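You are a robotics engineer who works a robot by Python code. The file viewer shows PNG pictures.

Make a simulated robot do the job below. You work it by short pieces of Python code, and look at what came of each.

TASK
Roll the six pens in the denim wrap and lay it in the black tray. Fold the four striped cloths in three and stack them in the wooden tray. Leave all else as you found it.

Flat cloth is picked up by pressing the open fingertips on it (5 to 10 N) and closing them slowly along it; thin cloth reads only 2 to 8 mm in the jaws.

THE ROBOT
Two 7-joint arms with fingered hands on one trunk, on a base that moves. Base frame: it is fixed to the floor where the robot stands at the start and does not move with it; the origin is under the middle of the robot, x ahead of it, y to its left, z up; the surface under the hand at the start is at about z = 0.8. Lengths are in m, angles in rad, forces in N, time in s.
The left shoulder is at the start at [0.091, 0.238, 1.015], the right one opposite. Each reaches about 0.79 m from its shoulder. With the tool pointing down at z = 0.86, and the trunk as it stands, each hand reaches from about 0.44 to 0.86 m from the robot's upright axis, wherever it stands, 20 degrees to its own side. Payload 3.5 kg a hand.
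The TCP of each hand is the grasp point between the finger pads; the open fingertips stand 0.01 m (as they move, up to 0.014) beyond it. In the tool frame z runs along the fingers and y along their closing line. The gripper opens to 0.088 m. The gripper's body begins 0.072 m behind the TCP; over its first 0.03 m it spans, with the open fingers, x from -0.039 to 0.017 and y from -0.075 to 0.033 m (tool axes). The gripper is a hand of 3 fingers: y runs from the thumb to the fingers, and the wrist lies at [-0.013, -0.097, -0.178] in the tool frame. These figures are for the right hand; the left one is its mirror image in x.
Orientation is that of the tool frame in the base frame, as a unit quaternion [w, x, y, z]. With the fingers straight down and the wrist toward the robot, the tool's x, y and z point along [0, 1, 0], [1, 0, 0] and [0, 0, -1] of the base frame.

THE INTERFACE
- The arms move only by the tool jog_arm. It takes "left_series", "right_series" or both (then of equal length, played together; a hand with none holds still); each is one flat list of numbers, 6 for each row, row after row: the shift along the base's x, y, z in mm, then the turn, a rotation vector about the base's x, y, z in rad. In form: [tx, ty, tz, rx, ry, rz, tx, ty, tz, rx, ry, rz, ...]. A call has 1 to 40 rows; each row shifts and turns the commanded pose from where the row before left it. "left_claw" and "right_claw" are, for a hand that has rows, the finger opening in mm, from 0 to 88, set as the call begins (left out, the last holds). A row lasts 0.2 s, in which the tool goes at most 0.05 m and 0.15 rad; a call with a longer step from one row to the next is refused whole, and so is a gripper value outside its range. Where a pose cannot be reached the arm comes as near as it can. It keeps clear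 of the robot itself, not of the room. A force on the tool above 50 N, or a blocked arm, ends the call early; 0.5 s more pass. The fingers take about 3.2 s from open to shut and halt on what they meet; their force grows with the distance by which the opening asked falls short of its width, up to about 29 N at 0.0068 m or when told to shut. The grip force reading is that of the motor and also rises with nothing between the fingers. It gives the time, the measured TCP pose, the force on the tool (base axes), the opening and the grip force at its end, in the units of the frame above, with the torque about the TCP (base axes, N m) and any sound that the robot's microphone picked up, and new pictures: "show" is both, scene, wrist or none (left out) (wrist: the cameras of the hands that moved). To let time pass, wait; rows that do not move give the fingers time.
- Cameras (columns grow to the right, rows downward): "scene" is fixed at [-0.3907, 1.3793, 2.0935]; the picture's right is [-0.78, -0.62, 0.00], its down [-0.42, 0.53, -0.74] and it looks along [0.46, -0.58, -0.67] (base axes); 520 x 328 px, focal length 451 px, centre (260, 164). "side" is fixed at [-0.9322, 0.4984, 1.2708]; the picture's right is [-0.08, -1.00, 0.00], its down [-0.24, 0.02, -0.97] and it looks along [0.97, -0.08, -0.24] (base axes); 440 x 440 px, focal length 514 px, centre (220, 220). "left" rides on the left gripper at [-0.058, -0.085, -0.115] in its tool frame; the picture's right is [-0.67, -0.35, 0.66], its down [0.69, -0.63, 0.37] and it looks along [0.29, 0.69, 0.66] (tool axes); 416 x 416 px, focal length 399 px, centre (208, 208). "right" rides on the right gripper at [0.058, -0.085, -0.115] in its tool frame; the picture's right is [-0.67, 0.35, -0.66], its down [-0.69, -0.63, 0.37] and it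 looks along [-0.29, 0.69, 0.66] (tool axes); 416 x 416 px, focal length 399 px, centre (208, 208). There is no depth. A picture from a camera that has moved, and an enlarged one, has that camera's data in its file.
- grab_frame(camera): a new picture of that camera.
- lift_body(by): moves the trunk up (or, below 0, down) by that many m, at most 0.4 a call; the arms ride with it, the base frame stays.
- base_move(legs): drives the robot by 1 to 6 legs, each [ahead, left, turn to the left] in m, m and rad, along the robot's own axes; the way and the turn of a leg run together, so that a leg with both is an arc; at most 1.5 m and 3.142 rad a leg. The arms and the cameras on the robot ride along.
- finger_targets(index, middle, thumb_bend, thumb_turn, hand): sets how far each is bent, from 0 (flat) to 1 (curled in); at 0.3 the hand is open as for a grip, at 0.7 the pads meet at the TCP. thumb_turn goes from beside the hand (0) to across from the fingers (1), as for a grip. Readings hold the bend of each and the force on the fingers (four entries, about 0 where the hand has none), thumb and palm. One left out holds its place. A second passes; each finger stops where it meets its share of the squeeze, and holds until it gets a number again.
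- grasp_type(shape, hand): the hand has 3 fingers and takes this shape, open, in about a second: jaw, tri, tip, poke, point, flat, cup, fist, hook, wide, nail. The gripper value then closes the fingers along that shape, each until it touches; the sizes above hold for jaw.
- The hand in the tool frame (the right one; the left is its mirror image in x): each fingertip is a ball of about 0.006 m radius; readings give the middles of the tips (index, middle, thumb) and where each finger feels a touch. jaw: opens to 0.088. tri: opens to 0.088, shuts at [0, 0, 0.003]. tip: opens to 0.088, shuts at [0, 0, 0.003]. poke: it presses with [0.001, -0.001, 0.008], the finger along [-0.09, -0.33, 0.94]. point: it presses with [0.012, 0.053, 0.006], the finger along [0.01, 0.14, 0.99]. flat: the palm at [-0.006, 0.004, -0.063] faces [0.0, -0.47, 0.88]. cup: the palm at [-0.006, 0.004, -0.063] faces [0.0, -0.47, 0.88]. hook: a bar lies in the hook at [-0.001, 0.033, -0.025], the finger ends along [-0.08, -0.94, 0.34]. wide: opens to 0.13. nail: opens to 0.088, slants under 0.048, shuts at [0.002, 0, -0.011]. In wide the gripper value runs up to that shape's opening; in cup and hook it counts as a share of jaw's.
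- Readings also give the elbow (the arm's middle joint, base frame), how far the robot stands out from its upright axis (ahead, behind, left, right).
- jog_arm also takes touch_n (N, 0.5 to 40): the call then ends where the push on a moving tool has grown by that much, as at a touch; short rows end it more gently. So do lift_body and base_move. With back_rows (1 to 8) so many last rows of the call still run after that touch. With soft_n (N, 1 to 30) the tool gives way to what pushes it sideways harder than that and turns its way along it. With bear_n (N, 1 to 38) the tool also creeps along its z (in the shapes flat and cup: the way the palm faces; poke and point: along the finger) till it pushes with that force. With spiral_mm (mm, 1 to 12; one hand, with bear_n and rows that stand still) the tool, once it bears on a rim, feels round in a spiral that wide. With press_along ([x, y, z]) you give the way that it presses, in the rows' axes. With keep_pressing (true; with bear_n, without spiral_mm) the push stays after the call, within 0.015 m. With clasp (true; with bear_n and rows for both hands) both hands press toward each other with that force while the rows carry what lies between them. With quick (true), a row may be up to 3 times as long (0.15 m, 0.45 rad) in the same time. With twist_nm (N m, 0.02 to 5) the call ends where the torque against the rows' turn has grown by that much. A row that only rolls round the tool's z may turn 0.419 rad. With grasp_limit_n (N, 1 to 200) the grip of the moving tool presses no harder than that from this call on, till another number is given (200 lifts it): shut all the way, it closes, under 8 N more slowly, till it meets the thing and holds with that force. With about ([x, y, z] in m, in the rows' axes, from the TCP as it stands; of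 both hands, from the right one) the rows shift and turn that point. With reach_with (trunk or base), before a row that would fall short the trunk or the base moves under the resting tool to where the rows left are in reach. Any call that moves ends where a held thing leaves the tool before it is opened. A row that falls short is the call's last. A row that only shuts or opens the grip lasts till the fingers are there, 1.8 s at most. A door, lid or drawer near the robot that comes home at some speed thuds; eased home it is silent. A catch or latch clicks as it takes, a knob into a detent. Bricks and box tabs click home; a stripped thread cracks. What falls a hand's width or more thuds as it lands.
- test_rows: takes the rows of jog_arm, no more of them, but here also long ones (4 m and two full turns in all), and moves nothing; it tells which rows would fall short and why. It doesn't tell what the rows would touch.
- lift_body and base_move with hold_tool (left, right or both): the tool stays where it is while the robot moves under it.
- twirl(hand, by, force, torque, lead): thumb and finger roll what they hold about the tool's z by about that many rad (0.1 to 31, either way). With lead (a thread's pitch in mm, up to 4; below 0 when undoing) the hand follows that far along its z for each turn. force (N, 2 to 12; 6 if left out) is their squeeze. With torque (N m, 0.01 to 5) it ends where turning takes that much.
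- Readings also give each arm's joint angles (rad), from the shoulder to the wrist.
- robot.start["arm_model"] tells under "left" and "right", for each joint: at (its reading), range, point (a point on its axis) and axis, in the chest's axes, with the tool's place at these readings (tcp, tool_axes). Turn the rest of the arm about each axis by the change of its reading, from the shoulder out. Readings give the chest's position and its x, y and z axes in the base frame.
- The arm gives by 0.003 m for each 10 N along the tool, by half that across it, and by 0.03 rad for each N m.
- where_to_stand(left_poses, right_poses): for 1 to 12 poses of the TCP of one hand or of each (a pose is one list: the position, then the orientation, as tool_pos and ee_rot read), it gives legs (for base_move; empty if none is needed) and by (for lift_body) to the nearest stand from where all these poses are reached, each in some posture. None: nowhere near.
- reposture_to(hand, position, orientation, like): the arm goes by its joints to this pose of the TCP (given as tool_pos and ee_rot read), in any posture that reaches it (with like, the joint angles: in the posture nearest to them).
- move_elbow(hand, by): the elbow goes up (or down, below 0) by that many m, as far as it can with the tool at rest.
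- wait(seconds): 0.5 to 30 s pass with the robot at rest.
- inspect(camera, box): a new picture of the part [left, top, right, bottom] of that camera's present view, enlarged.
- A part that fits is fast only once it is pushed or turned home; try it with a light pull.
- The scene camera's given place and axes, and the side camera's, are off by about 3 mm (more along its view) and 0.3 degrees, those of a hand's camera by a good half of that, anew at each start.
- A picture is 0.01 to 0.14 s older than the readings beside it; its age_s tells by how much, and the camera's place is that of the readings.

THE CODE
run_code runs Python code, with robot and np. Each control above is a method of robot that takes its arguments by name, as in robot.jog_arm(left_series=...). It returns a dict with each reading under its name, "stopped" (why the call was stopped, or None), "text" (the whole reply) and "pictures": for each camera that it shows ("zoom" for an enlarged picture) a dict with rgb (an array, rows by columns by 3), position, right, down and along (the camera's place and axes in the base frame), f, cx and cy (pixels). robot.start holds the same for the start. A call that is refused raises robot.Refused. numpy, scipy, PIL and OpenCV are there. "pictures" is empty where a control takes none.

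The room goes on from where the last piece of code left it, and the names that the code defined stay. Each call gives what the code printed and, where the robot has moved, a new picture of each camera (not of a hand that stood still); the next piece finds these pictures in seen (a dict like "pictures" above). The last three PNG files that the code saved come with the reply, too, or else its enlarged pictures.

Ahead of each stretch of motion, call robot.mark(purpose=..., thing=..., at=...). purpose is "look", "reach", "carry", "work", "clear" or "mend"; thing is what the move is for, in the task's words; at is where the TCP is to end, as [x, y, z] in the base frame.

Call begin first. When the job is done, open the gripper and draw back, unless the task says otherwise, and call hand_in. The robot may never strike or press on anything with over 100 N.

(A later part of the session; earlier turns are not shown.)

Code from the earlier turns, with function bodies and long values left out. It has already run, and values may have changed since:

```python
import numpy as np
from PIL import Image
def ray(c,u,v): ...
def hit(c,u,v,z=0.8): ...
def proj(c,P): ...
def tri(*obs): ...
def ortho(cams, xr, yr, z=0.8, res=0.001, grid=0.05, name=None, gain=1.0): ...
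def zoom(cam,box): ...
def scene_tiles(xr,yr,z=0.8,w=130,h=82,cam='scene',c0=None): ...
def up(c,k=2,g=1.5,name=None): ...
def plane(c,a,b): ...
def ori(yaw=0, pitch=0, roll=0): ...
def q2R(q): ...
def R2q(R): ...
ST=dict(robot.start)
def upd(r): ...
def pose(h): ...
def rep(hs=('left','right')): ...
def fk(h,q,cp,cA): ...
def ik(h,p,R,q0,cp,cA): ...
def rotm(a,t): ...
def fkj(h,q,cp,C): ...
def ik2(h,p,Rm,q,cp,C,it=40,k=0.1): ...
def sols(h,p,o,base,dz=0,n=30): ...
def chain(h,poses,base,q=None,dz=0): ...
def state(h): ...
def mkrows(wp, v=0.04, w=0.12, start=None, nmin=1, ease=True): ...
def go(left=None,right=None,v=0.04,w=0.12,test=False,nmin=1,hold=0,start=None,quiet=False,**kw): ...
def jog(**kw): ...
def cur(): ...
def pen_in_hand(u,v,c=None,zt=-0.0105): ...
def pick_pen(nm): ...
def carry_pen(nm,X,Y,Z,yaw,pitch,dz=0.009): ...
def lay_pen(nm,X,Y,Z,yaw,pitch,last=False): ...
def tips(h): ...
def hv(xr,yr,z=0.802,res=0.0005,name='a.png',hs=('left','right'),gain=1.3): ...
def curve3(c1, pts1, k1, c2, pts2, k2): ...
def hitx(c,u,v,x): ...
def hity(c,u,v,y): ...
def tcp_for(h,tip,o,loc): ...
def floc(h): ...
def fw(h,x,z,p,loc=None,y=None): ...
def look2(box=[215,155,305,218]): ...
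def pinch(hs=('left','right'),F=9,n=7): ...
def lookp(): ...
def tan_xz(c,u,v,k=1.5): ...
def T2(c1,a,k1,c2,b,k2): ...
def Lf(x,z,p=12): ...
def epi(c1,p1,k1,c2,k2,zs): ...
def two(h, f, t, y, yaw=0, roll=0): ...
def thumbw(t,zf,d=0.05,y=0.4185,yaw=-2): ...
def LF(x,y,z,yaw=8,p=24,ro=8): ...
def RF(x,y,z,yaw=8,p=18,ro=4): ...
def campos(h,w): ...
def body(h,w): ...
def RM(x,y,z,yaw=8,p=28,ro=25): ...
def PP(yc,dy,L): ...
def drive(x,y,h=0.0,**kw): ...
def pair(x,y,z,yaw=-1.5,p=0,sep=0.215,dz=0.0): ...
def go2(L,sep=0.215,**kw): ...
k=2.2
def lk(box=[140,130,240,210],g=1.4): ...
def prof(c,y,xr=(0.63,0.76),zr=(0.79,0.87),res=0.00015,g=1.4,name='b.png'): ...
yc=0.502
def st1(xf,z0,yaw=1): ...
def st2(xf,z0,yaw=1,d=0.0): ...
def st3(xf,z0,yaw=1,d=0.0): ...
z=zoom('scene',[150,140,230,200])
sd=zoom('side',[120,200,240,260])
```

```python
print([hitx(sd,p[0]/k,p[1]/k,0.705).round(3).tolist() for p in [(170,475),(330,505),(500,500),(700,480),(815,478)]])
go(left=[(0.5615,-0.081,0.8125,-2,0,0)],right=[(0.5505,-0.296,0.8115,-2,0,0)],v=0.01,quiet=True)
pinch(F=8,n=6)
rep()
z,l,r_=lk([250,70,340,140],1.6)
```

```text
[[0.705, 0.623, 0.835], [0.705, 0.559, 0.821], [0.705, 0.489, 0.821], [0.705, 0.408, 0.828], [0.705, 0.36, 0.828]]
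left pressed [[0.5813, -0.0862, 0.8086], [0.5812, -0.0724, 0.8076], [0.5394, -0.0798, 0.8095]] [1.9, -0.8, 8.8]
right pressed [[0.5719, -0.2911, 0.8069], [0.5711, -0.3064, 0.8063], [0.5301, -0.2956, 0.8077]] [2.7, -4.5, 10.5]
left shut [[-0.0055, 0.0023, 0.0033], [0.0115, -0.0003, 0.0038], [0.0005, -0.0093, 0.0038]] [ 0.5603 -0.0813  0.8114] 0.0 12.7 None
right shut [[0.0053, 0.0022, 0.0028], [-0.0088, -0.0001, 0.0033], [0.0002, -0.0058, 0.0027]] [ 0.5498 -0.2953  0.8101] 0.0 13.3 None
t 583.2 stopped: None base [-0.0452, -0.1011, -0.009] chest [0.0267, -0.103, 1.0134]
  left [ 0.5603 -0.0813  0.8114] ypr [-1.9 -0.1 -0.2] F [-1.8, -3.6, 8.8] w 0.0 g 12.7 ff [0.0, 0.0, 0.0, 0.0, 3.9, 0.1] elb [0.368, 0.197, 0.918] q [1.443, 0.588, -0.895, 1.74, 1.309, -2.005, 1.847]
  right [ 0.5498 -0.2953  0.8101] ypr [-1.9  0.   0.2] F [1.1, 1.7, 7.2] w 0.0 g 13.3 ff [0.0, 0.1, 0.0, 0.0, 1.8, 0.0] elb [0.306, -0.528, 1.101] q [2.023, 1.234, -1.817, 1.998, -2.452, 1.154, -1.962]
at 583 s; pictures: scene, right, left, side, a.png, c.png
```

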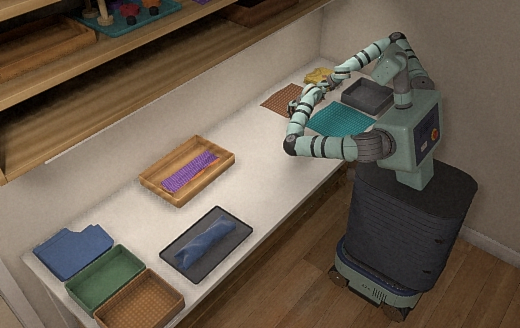

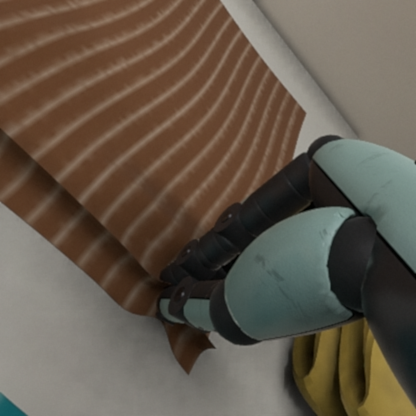

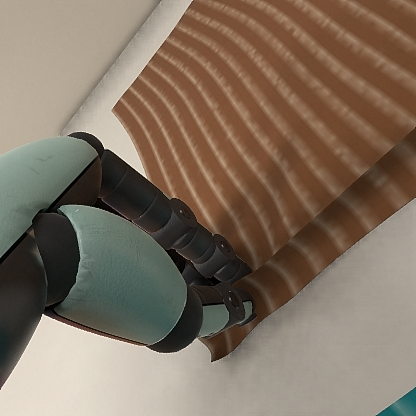

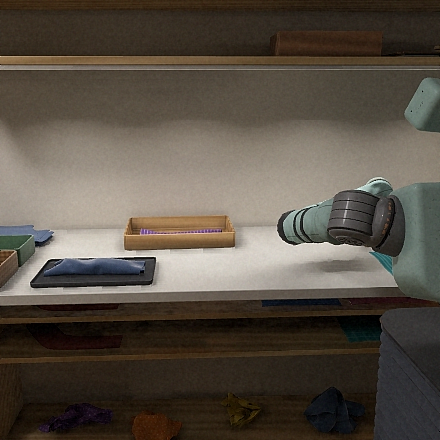

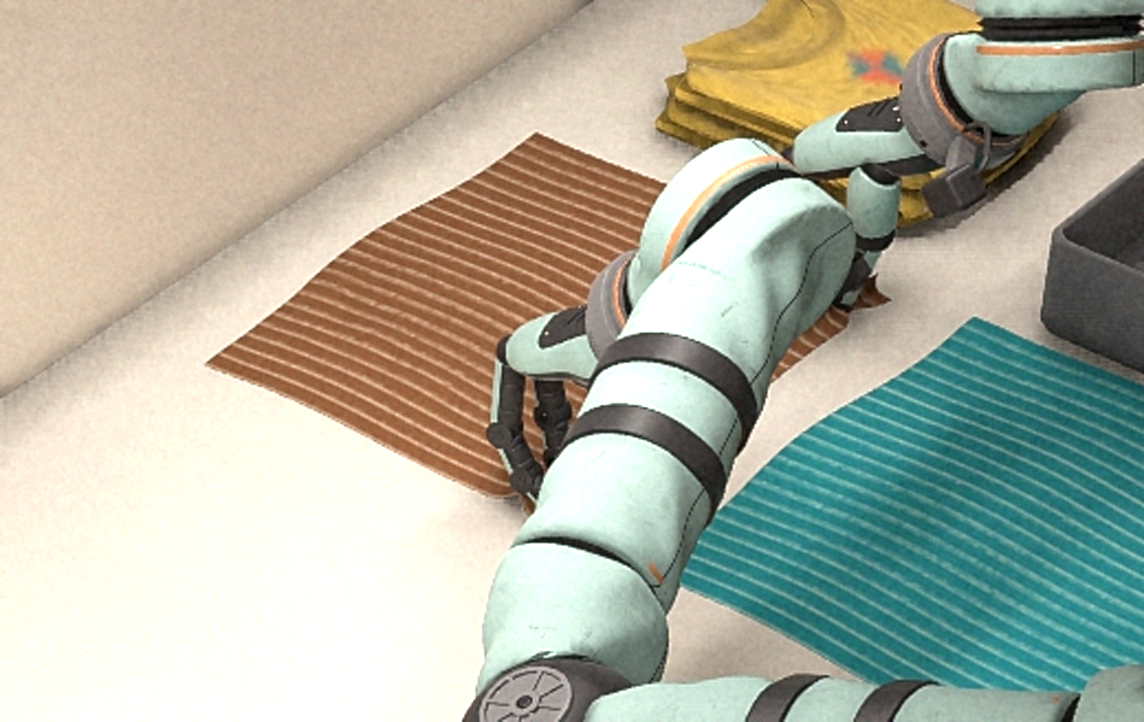

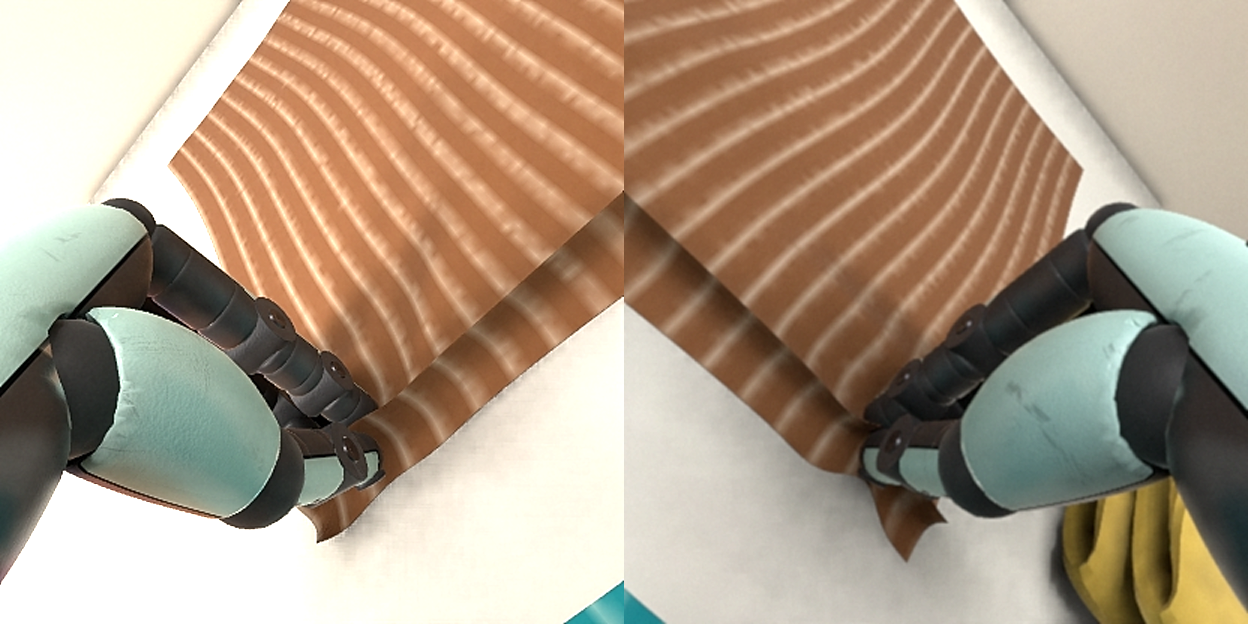

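```python
L=[(0.556,-0.188,0.835,-2.3,0),(0.585,-0.182,0.92,-1.5,-7),(0.63,-0.155,1.015,-0.5,-16),(0.675,-0.105,1.108,0,-26)]
go2(L,test=True,sep=0.2145)
robot.mark(purpose='carry',thing='brown striped cloth',at=[0.715,0.61,1.056])
go2(L,v=0.02,hold=1,sep=0.2145)
print(ST['left_fingertips'],ST['right_fingertips'])
z,l,r_=lk([225,35,335,145],1.6)
sd=zoom('side',[290,120,440,270]);up(sd,2.2,1.8,'b.png')
```

```text
10 rows: every row is in reach
left fingertips at the last pose, as now bent (base frame): [[0.679, -0.001, 1.101], [0.678, 0.015, 1.101], [0.67, 0.005, 1.097]]
right fingertips at the last pose, as now bent (base frame): [[0.679, -0.209, 1.103], [0.678, -0.222, 1.102], [0.672, -0.214, 1.099]]
t 587.6 stopped: None base [-0.0452, -0.1011, -0.009] chest [0.0297, -0.1028, 1.013]
  left [0.6764 0.0031 1.1044] ypr [ -0.2 -26.1   0.3] F [-1.9, -1.8, -2.6] w 0.0 g 12.8 ff [0.1, 0.0, 0.0, 0.0, 0.1, 0.0] elb [0.379, 0.21, 1.055] q [1.84, 0.75, -0.648, 1.45, 1.208, -1.85, 1.389]
  right [ 0.676  -0.2126  1.1054] ypr [ -0.3 -26.   -0.3] F [-1.3, 1.3, -2.4] w 0.0 g 13.4 ff [0.0, 0.0, 0.0, 0.0, 0.0, 0.0] elb [0.317, -0.438, 1.19] q [2.409, 0.977, -1.642, 1.452, -2.339, 1.253, -2.306]
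[[-0.0055, 0.0023, 0.0033], [0.0115, -0.0003, 0.0038], [0.0005, -0.0093, 0.0038]] [[0.0039, -0.0001, 0.0021], [-0.0091, 0.0004, 0.0035], [-0.0008, -0.0071, 0.0032]]
at 588 s; pictures: scene, right, left, side, a.png, c.png, b.png
```

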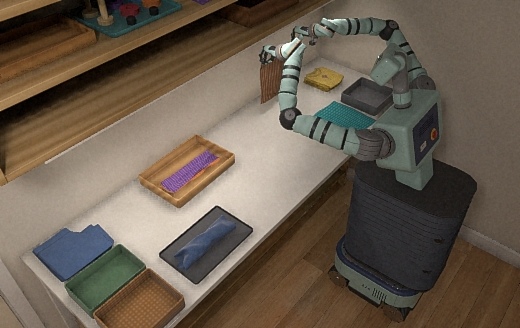

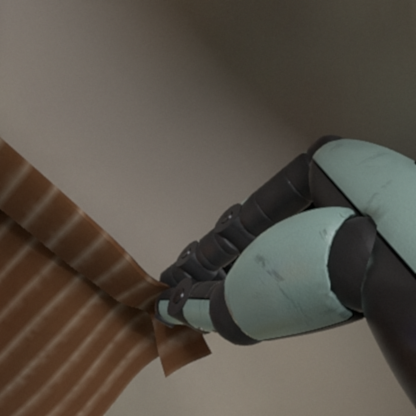

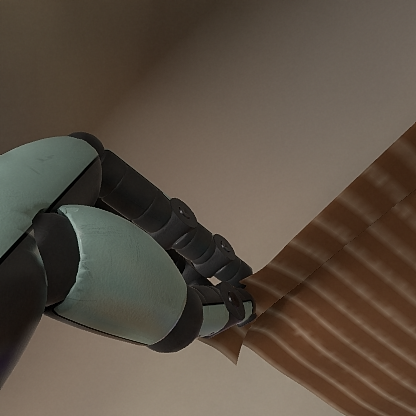

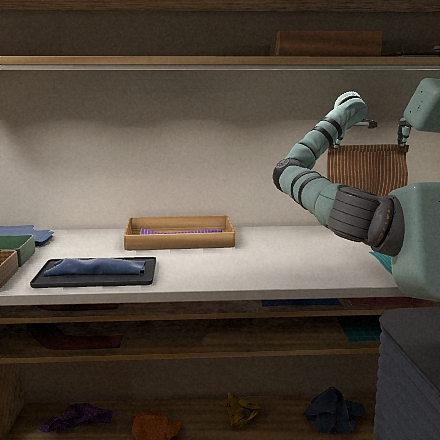

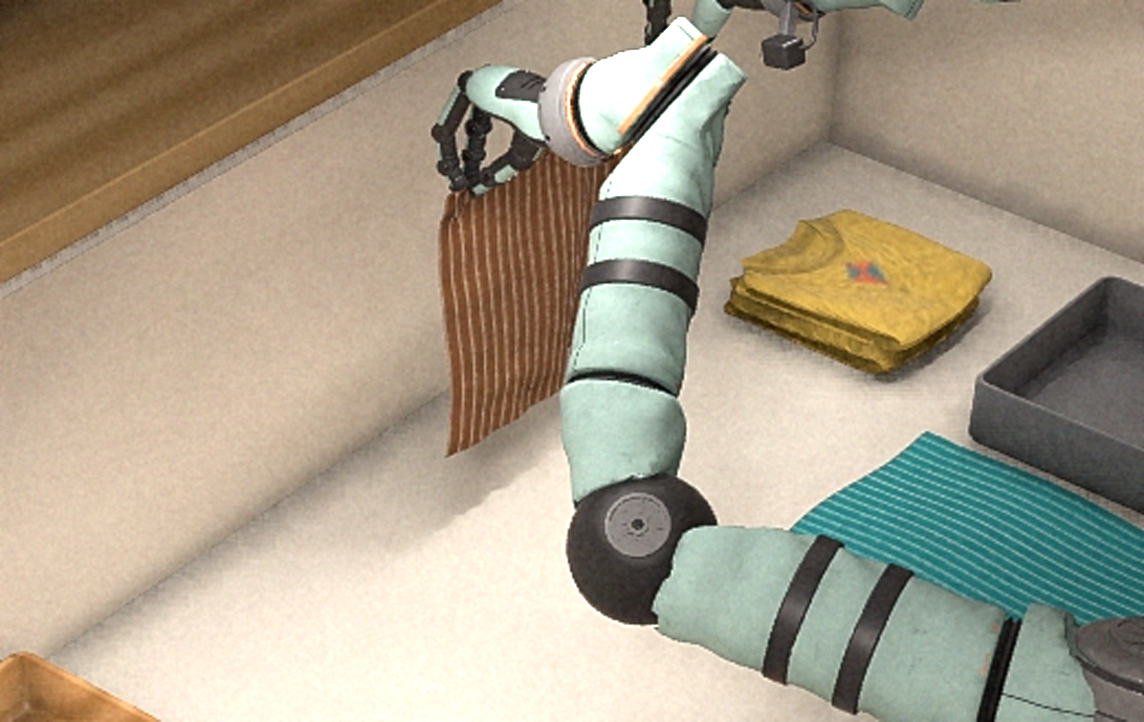

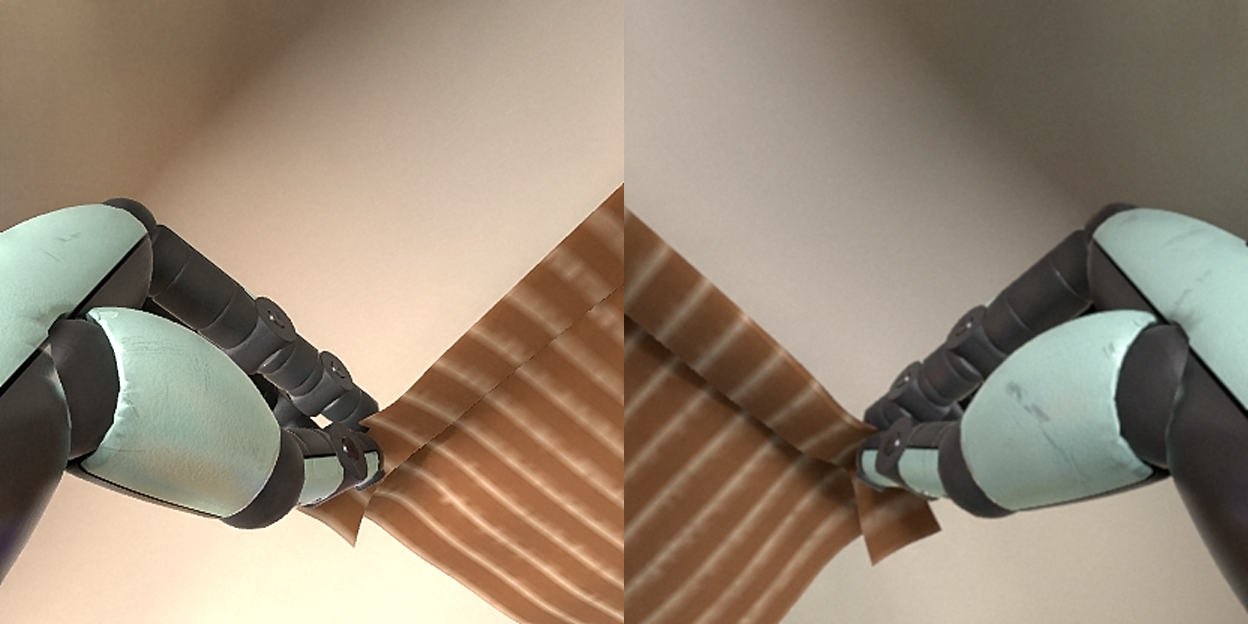

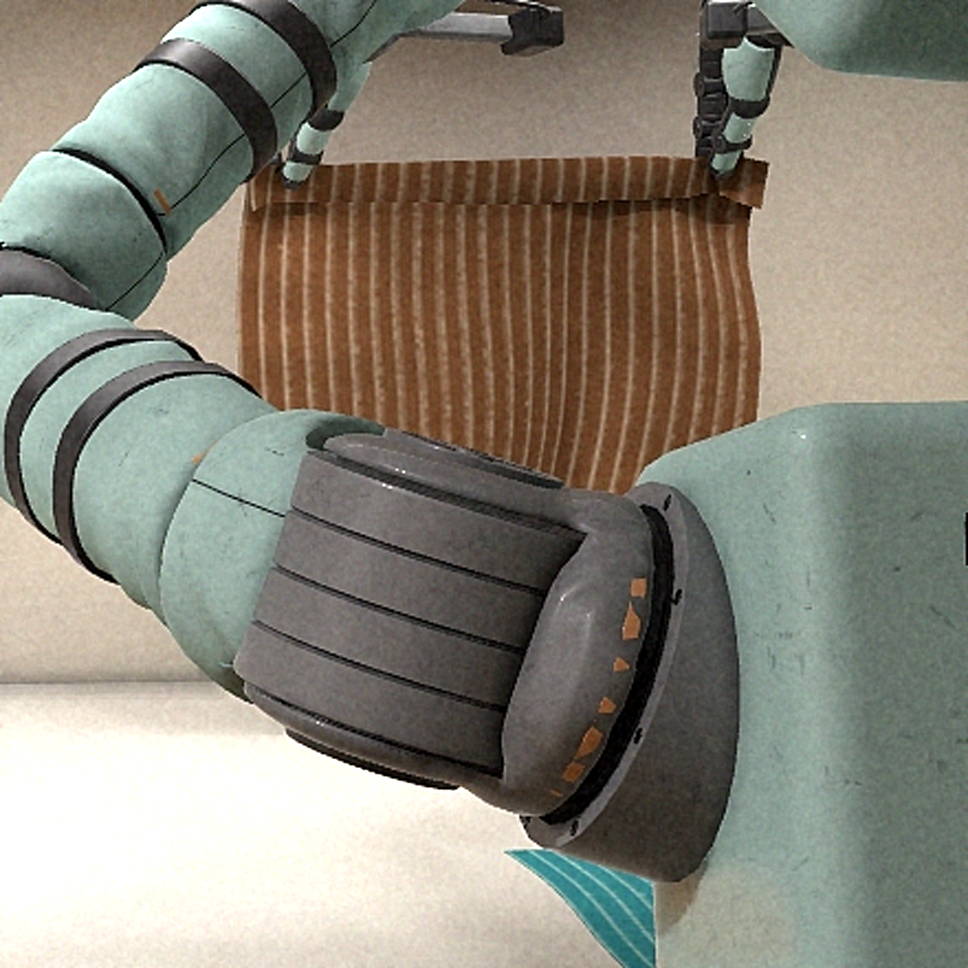

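```python
drive(-0.018,0.495)
import time;time.sleep(1.0)
z=zoom('scene',[125,95,250,212]);up(z,2.2,1.5,'a.png')
```

```text
t 591.9 stopped: None base [-0.0175, 0.4855, -0.013] chest [0.0566, 0.4847, 1.013]
  left [0.704  0.5878 1.1034] ypr [ -0.5 -26.2   0.3] F [0.2, -2.7, -0.4] w 0.0 g 13.2 ff [0.1, 0.0, 0.1, 0.1, 0.0, 0.1] elb [0.407, 0.795, 1.055] q [1.84, 0.749, -0.649, 1.45, 1.208, -1.848, 1.389]
  right [0.7026 0.3727 1.1045] ypr [ -0.4 -26.1  -0.3] F [1.6, 0.4, -2.1] w 0.0 g 12.9 ff [0.1, 0.0, 0.0, 0.1, 0.0, 0.0] elb [0.343, 0.148, 1.19] q [2.407, 0.976, -1.642, 1.452, -2.34, 1.251, -2.304]
at 593 s; pictures: scene, right, left, side, a.png
```

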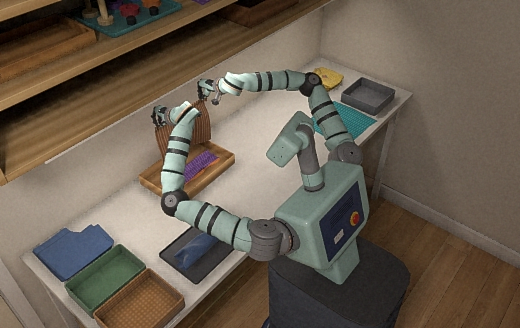

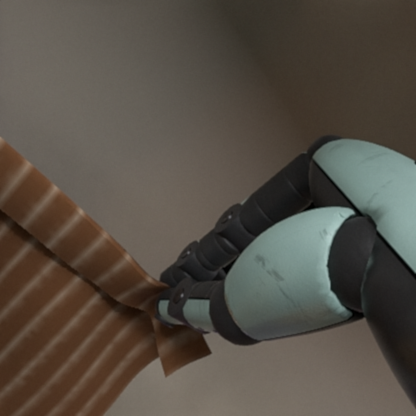

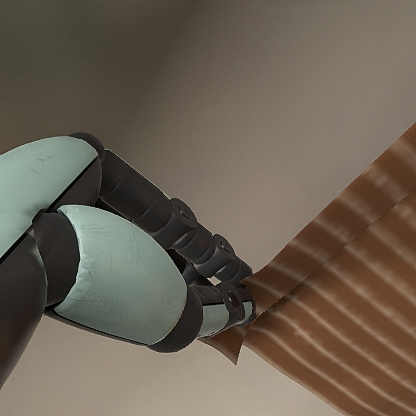

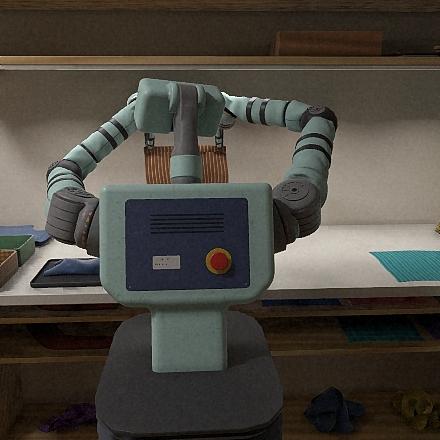

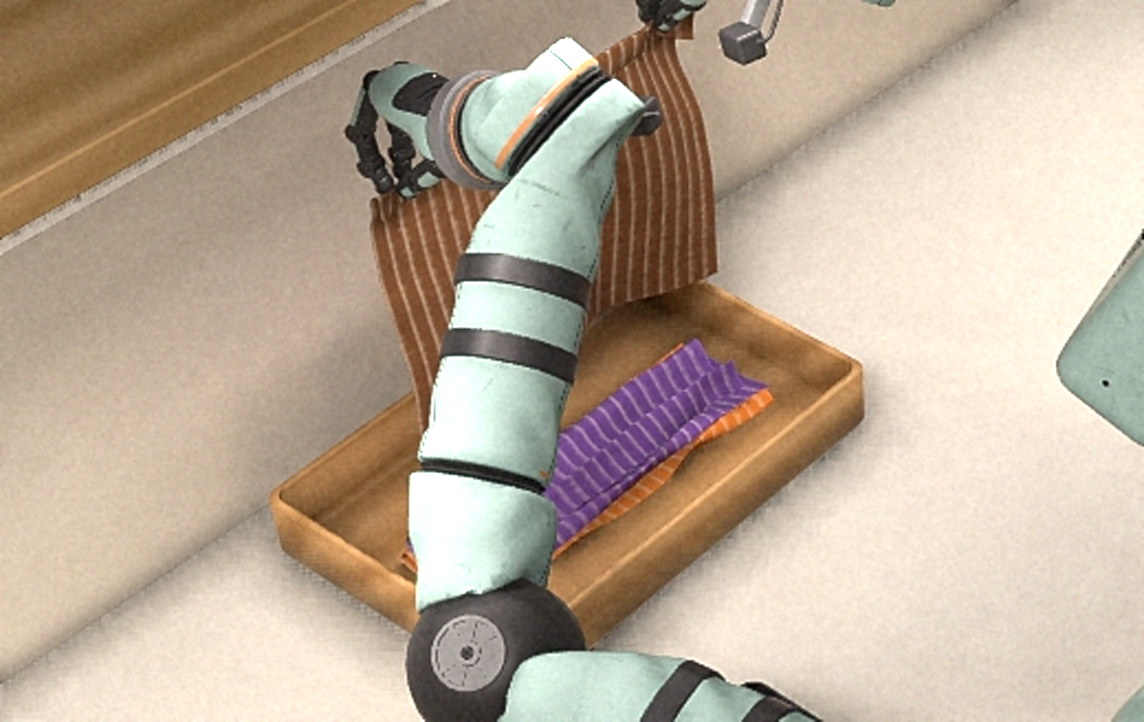

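```python
print([hitx(z,717/k,273/k,x).round(3).tolist() for x in (0.69,0.70,0.71)],[hitx(z,620/k,308/k,x).round(3).tolist() for x in (0.70,0.71,0.72)])
robot.mark(purpose='work',thing='brown striped cloth: fold in three on the stack',at=[0.671,0.61,0.848])
go2([(0.712,yc-0.003,1.08,1,-24),(0.716,yc,1.057,1,-22)],v=0.01,hold=1,quiet=True)
xf,z0=0.708,0.827
go2([(xf-0.003,yc,z0+0.215,1,-21),(xf-0.035,yc,z0+0.189,1,-19),(xf-0.0665,yc,z0+0.16,1,-15)],v=0.01)
z=zoom('scene',[132,115,242,212]);up(z,2.2,1.5,'a.png')
```

```text
[[0.69, 0.355, 0.887], [0.7, 0.346, 0.876], [0.71, 0.336, 0.865]] [[0.7, 0.437, 0.904], [0.71, 0.428, 0.893], [0.72, 0.419, 0.882]]
t 597.5 stopped: None base [-0.0175, 0.4853, -0.013] chest [0.0563, 0.4841, 1.0131]
  left [0.64   0.6092 0.9869] ypr [  0.9 -14.9   0.5] F [0.9, -0.9, -0.3] w 0.0 g 12.9 ff [0.0, 0.1, 0.1, 0.1, 0.0, 0.0] elb [0.39, 0.847, 0.999] q [1.597, 0.869, -0.665, 1.801, 1.415, -2.053, 1.682]
  right [0.6433 0.3946 0.9873] ypr [  0.8 -15.4  -0. ] F [0.6, -0.4, -0.8] w 0.0 g 13.4 ff [0.0, 0.1, 0.0, 0.0, 0.0, 0.1] elb [0.351, 0.134, 1.167] q [2.311, 1.004, -1.681, 1.747, -2.386, 1.316, -2.105]
at 598 s; pictures: scene, right, left, side, a.png
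```

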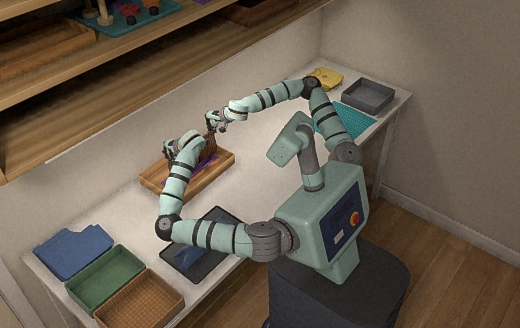

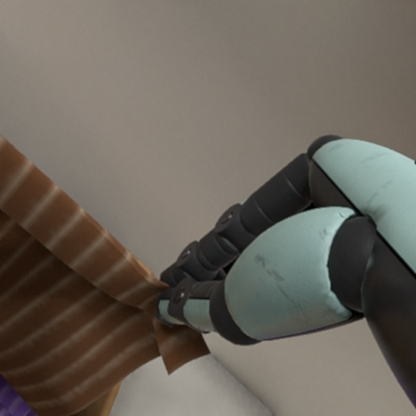

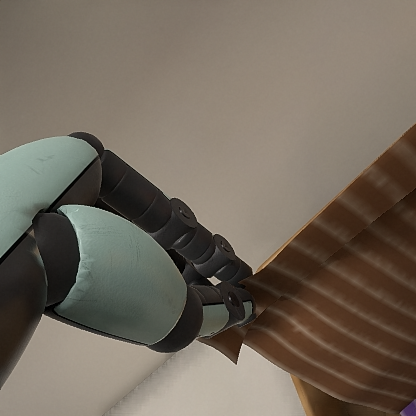

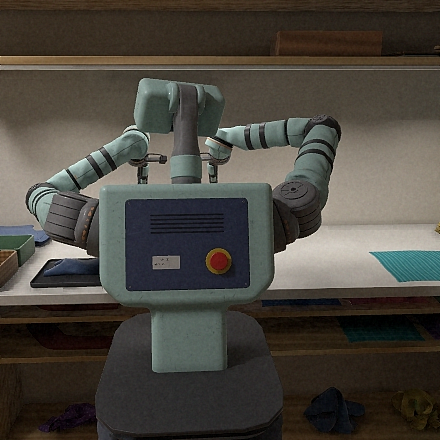

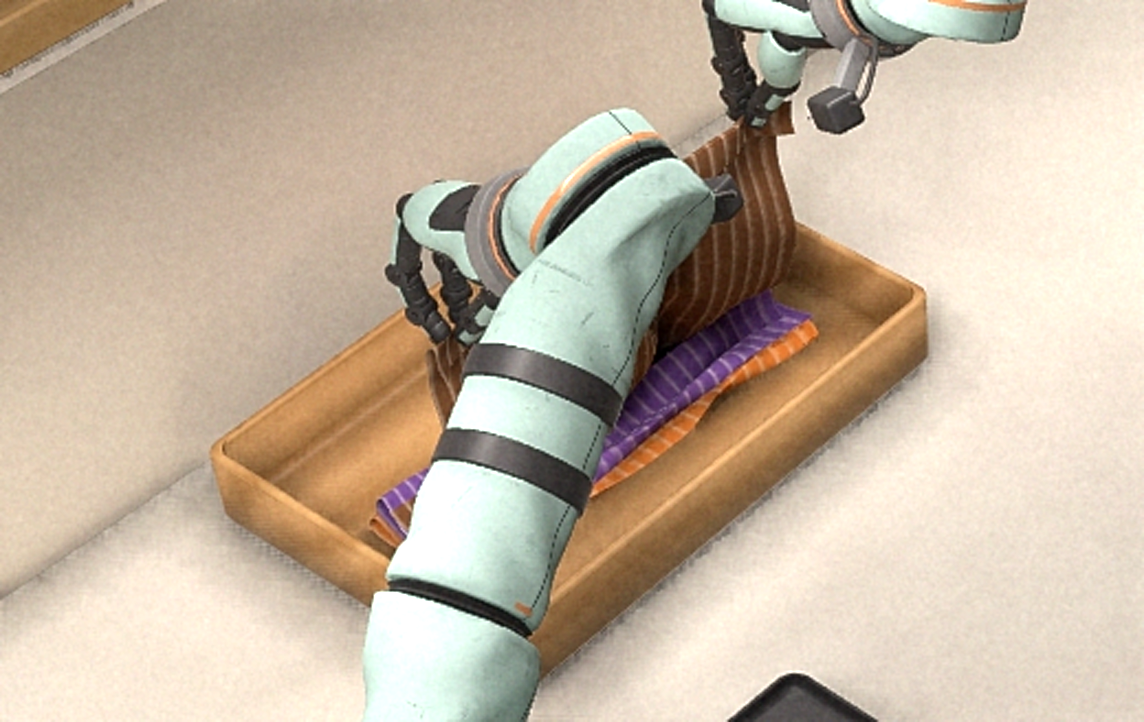

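```python
z2=zoom('scene',[180,135,220,175]);up(z2,2,2.4,'a.png')
z3=zoom('scene',[160,168,186,194]);up(z3,2,1.8,'b.png')
l=robot.grab_frame(camera='left')['pictures']['left'];r_=robot.grab_frame(camera='right')['pictures']['right']
Image.fromarray(np.hstack([up(l,1.5,2.4),up(r_,1.5,2.4)])).save('c.png')
```

```text
at 598 s; pictures: a.png, b.png, c.png
```

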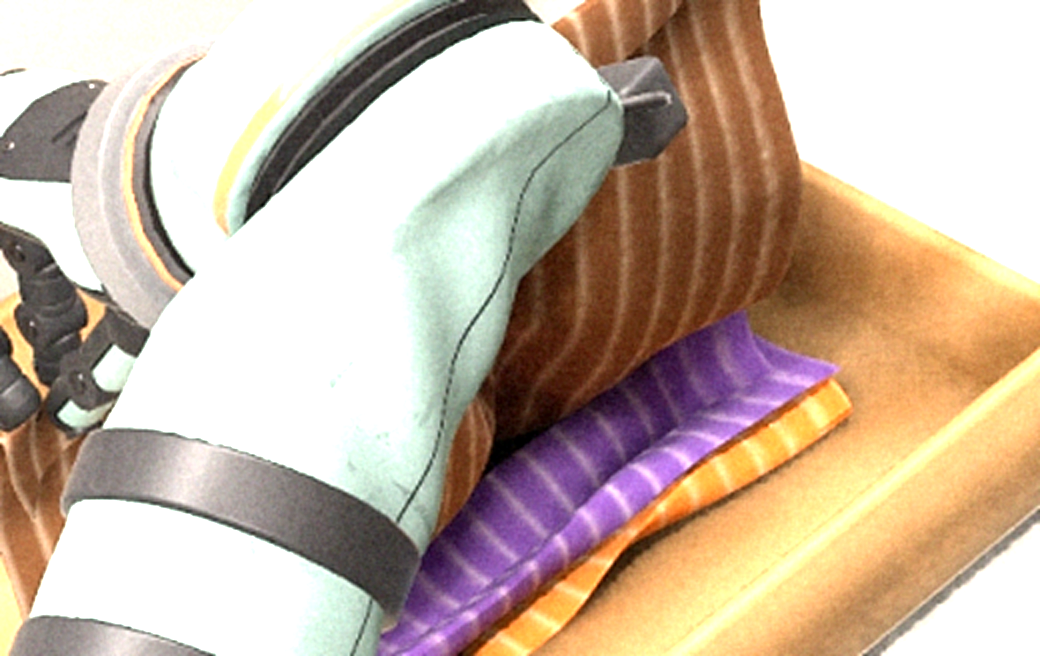

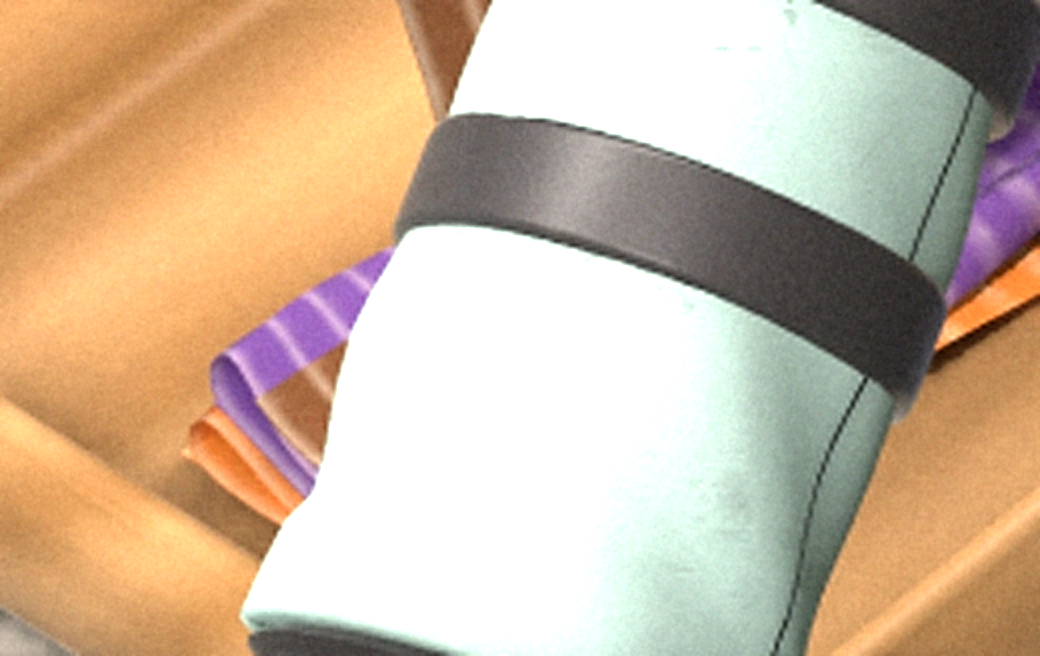

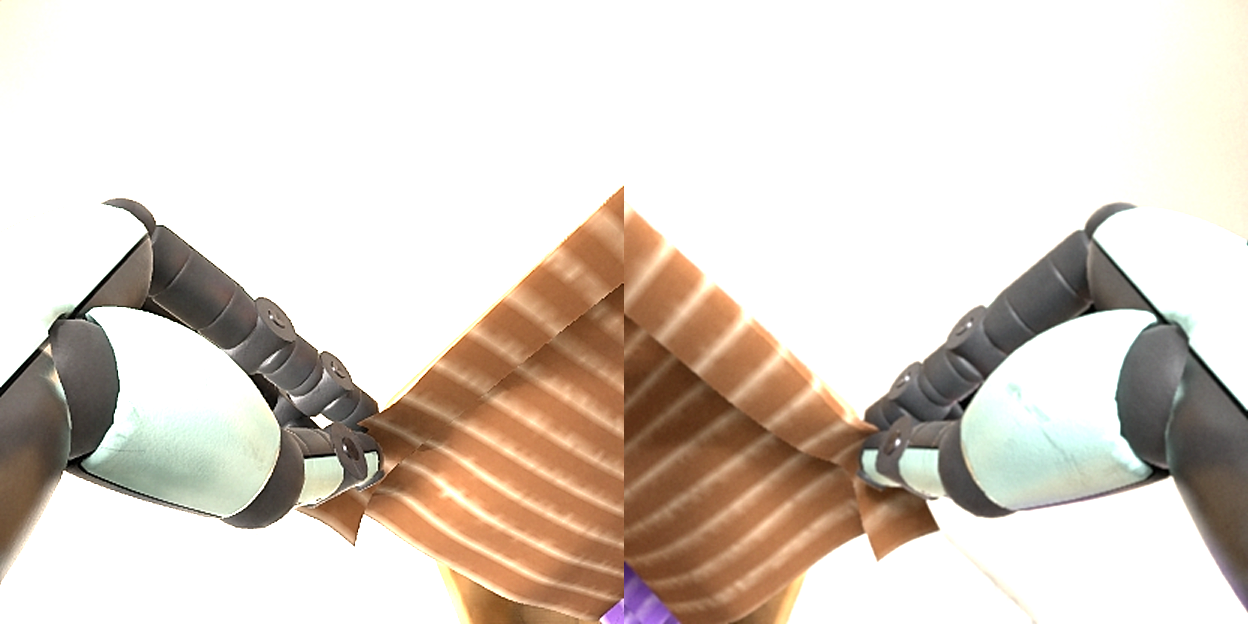

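```python
robot.mark(purpose='mend',thing='brown striped cloth: hang it out again to lose a flute',at=[0.70,0.61,1.075])
go2([(0.675,yc,1.025,1,-18),(0.70,yc,1.075,1,-22)],v=0.012,sep=0.2128,hold=3)
z=zoom('scene',[145,100,235,195]);up(z,2.2,2.0,'a.png')
l=robot.grab_frame(camera='left')['pictures']['left'];r_=robot.grab_frame(camera='right')['pictures']['right']
Image.fromarray(np.hstack([up(l,1.5,2.0),up(r_,1.5,2.0)])).save('c.png')
```

```text
t 600.3 stopped: None base [-0.0175, 0.4853, -0.013] chest [0.0565, 0.4842, 1.013]
  left [0.6979 0.6086 1.0755] ypr [  1.  -21.6  -0.3] F [-1.0, -1.0, -2.1] w 0.0 g 13.0 ff [0.0, 0.0, 0.0, 0.1, 0.1, 0.0] elb [0.404, 0.811, 1.041] q [1.777, 0.787, -0.625, 1.491, 1.278, -1.906, 1.422]
  right [0.7021 0.3952 1.0749] ypr [  1.1 -21.6   0. ] F [0.1, 0.3, -1.9] w 0.0 g 12.9 ff [0.1, 0.1, 0.0, 0.0, 0.0, 0.0] elb [0.354, 0.162, 1.182] q [2.372, 0.918, -1.635, 1.419, -2.285, 1.244, -2.32]
at 602 s; pictures: scene, right, left, side, a.png, c.png
```

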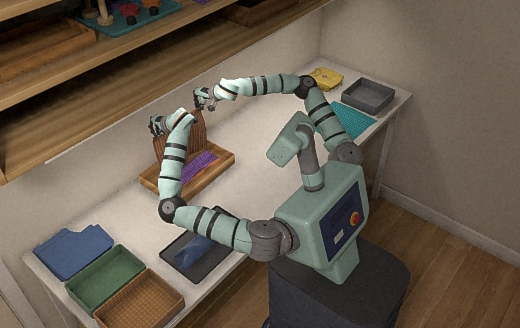

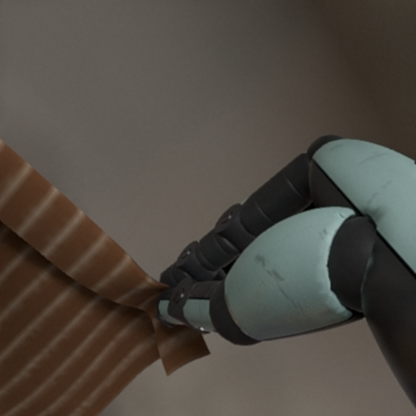

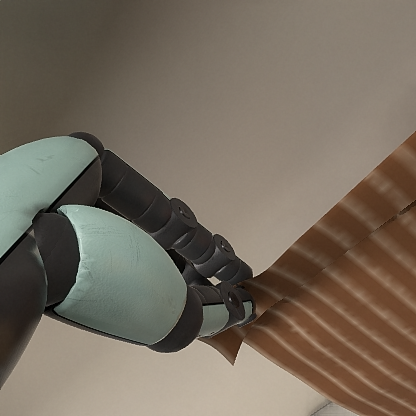

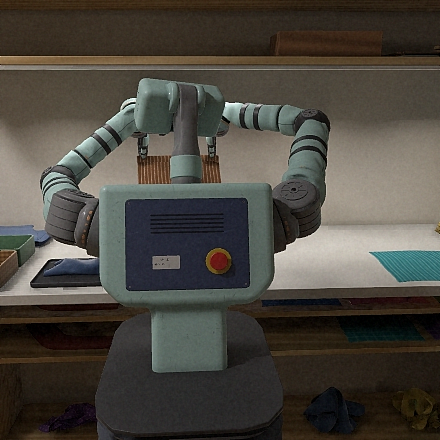

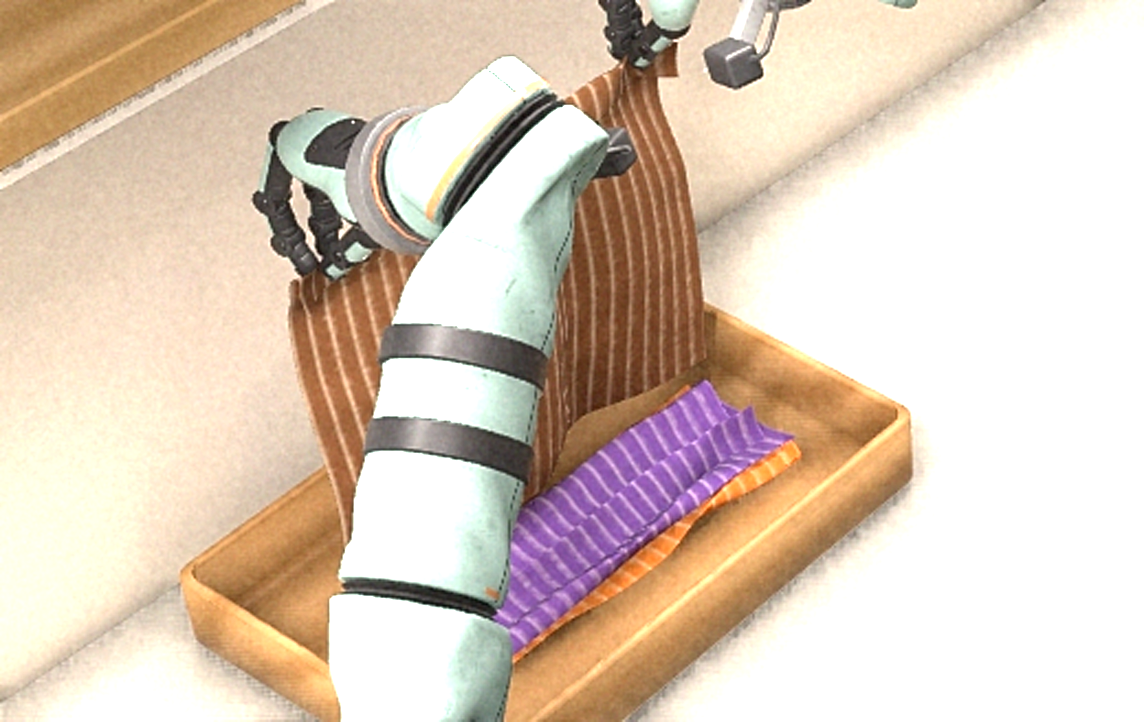

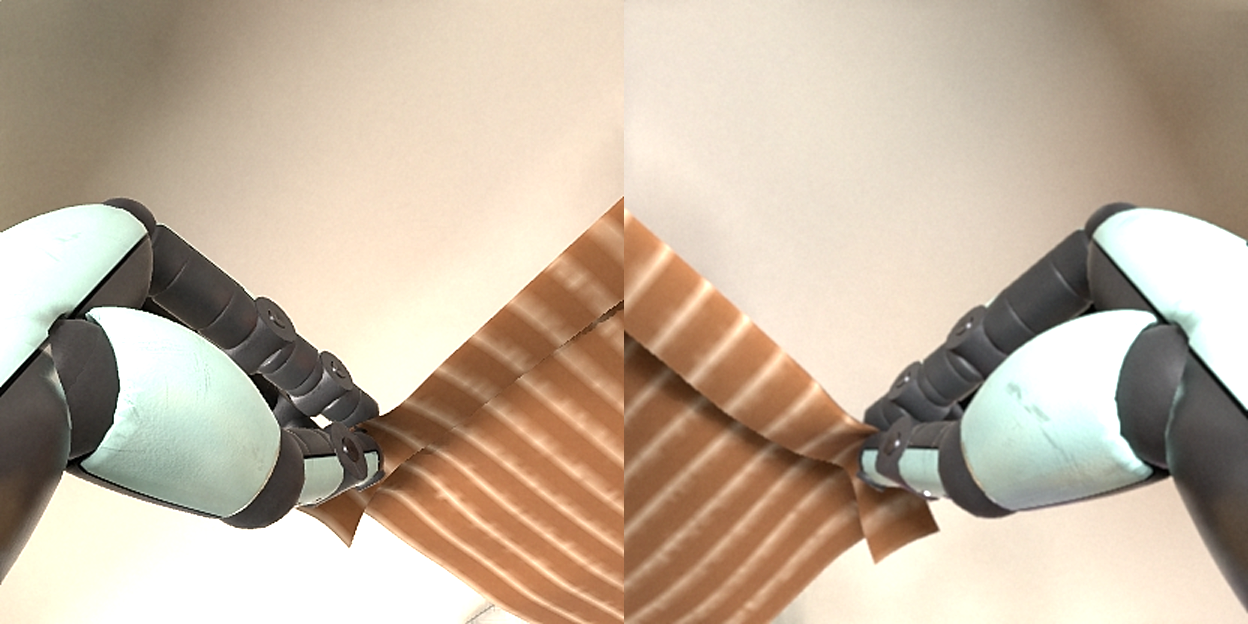

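```python
zA=z
go2([(0.70,yc,1.075,1,-22)],nmin=2,sep=0.2185,hold=3)
print(ST['left_fingertips'],ST['right_fingertips'])
z=zoom('scene',[145,100,235,195]);up(z,2.2,2.0,'a.png')
```

```text
t 603.4 stopped: None base [-0.0175, 0.4853, -0.013] chest [0.0564, 0.4842, 1.013]
  left [0.6976 0.6103 1.0751] ypr [  0.9 -22.    0.2] F [-1.7, -5.0, -2.1] w 0.0 g 13.0 ff [0.1, 0.0, 0.0, 0.1, 0.1, 0.0] elb [0.403, 0.813, 1.04] q [1.772, 0.792, -0.625, 1.501, 1.272, -1.902, 1.419]
  right [0.702  0.3938 1.075 ] ypr [  1.2 -22.3   0. ] F [-0.5, 3.1, -1.8] w 0.0 g 13.5 ff [0.1, 0.0, 0.0, 0.0, 0.1, 0.1] elb [0.3541, 0.16, 1.181] q [2.37, 0.925, -1.637, 1.431, -2.299, 1.239, -2.309]
[[-0.0055, 0.0023, 0.0033], [0.0115, -0.0003, 0.0038], [0.0005, -0.0093, 0.0038]] [[0.0039, -0.0001, 0.0021], [-0.0091, 0.0004, 0.0035], [-0.0008, -0.0071, 0.0032]]
at 604 s; pictures: scene, side, a.png
```

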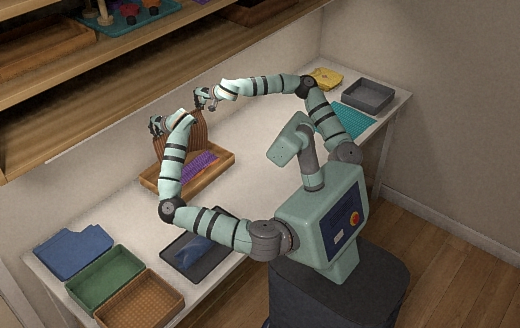

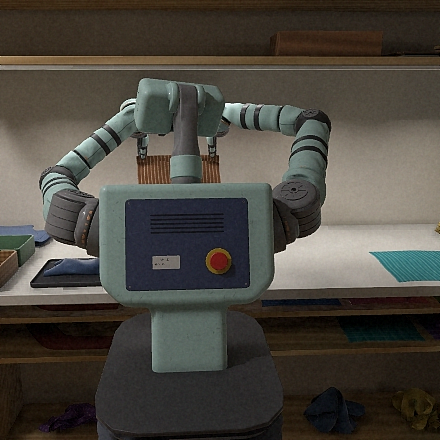

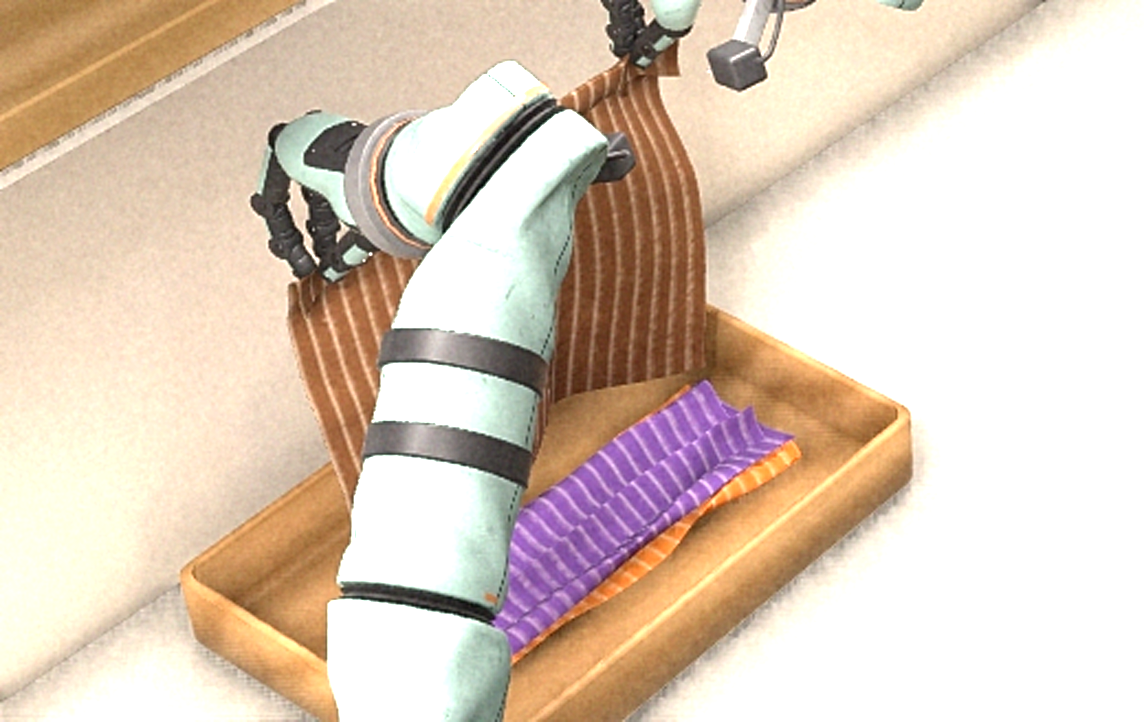

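```python
for nm,c,pts in (('0.2134',zA,[(707,360),(640,395),(572,422),(545,490)]),('0.2165',z,[(705,372),(640,380),(552,400)])):
    print(nm,[hit(c,p[0]/k,p[1]/k,0.853).round(3)[:2].tolist() for p in pts])
go2([(0.70,yc,1.075,1,-22)],nmin=2,sep=0.2055,hold=3)
z=zoom('scene',[145,100,235,195]);up(z,2.2,2.0,'a.png')
l=robot.grab_frame(camera='left')['pictures']['left'];r_=robot.grab_frame(camera='right')['pictures']['right']
Image.fromarray(np.hstack([up(l,1.5,2.0),up(r_,1.5,2.0)])).save('c.png')
```

```text
0.2134 [[0.694, 0.375], [0.703, 0.42], [0.716, 0.459], [0.688, 0.507]]
0.2165 [[0.688, 0.383], [0.711, 0.41], [0.738, 0.453]]
t 604.7 stopped: None base [-0.0175, 0.4853, -0.013] chest [0.0565, 0.4842, 1.013]
  left [0.6988 0.6054 1.075 ] ypr [  1.  -22.3  -0.3] F [-0.2, 1.3, -1.6] w 0.0 g 13.4 ff [0.1, 0.1, 0.0, 0.0, 0.0, 0.0] elb [0.404, 0.809, 1.04] q [1.775, 0.78, -0.628, 1.494, 1.262, -1.899, 1.428]
  right [0.702  0.3979 1.075 ] ypr [  0.7 -22.2   0. ] F [1.1, -2.3, -0.8] w 0.0 g 13.2 ff [0.1, 0.1, 0.0, 0.0, 0.0, 0.1] elb [0.355, 0.164, 1.183] q [2.375, 0.909, -1.641, 1.422, -2.302, 1.253, -2.3]
at 605 s; pictures: scene, right, left, side, a.png, c.png
```

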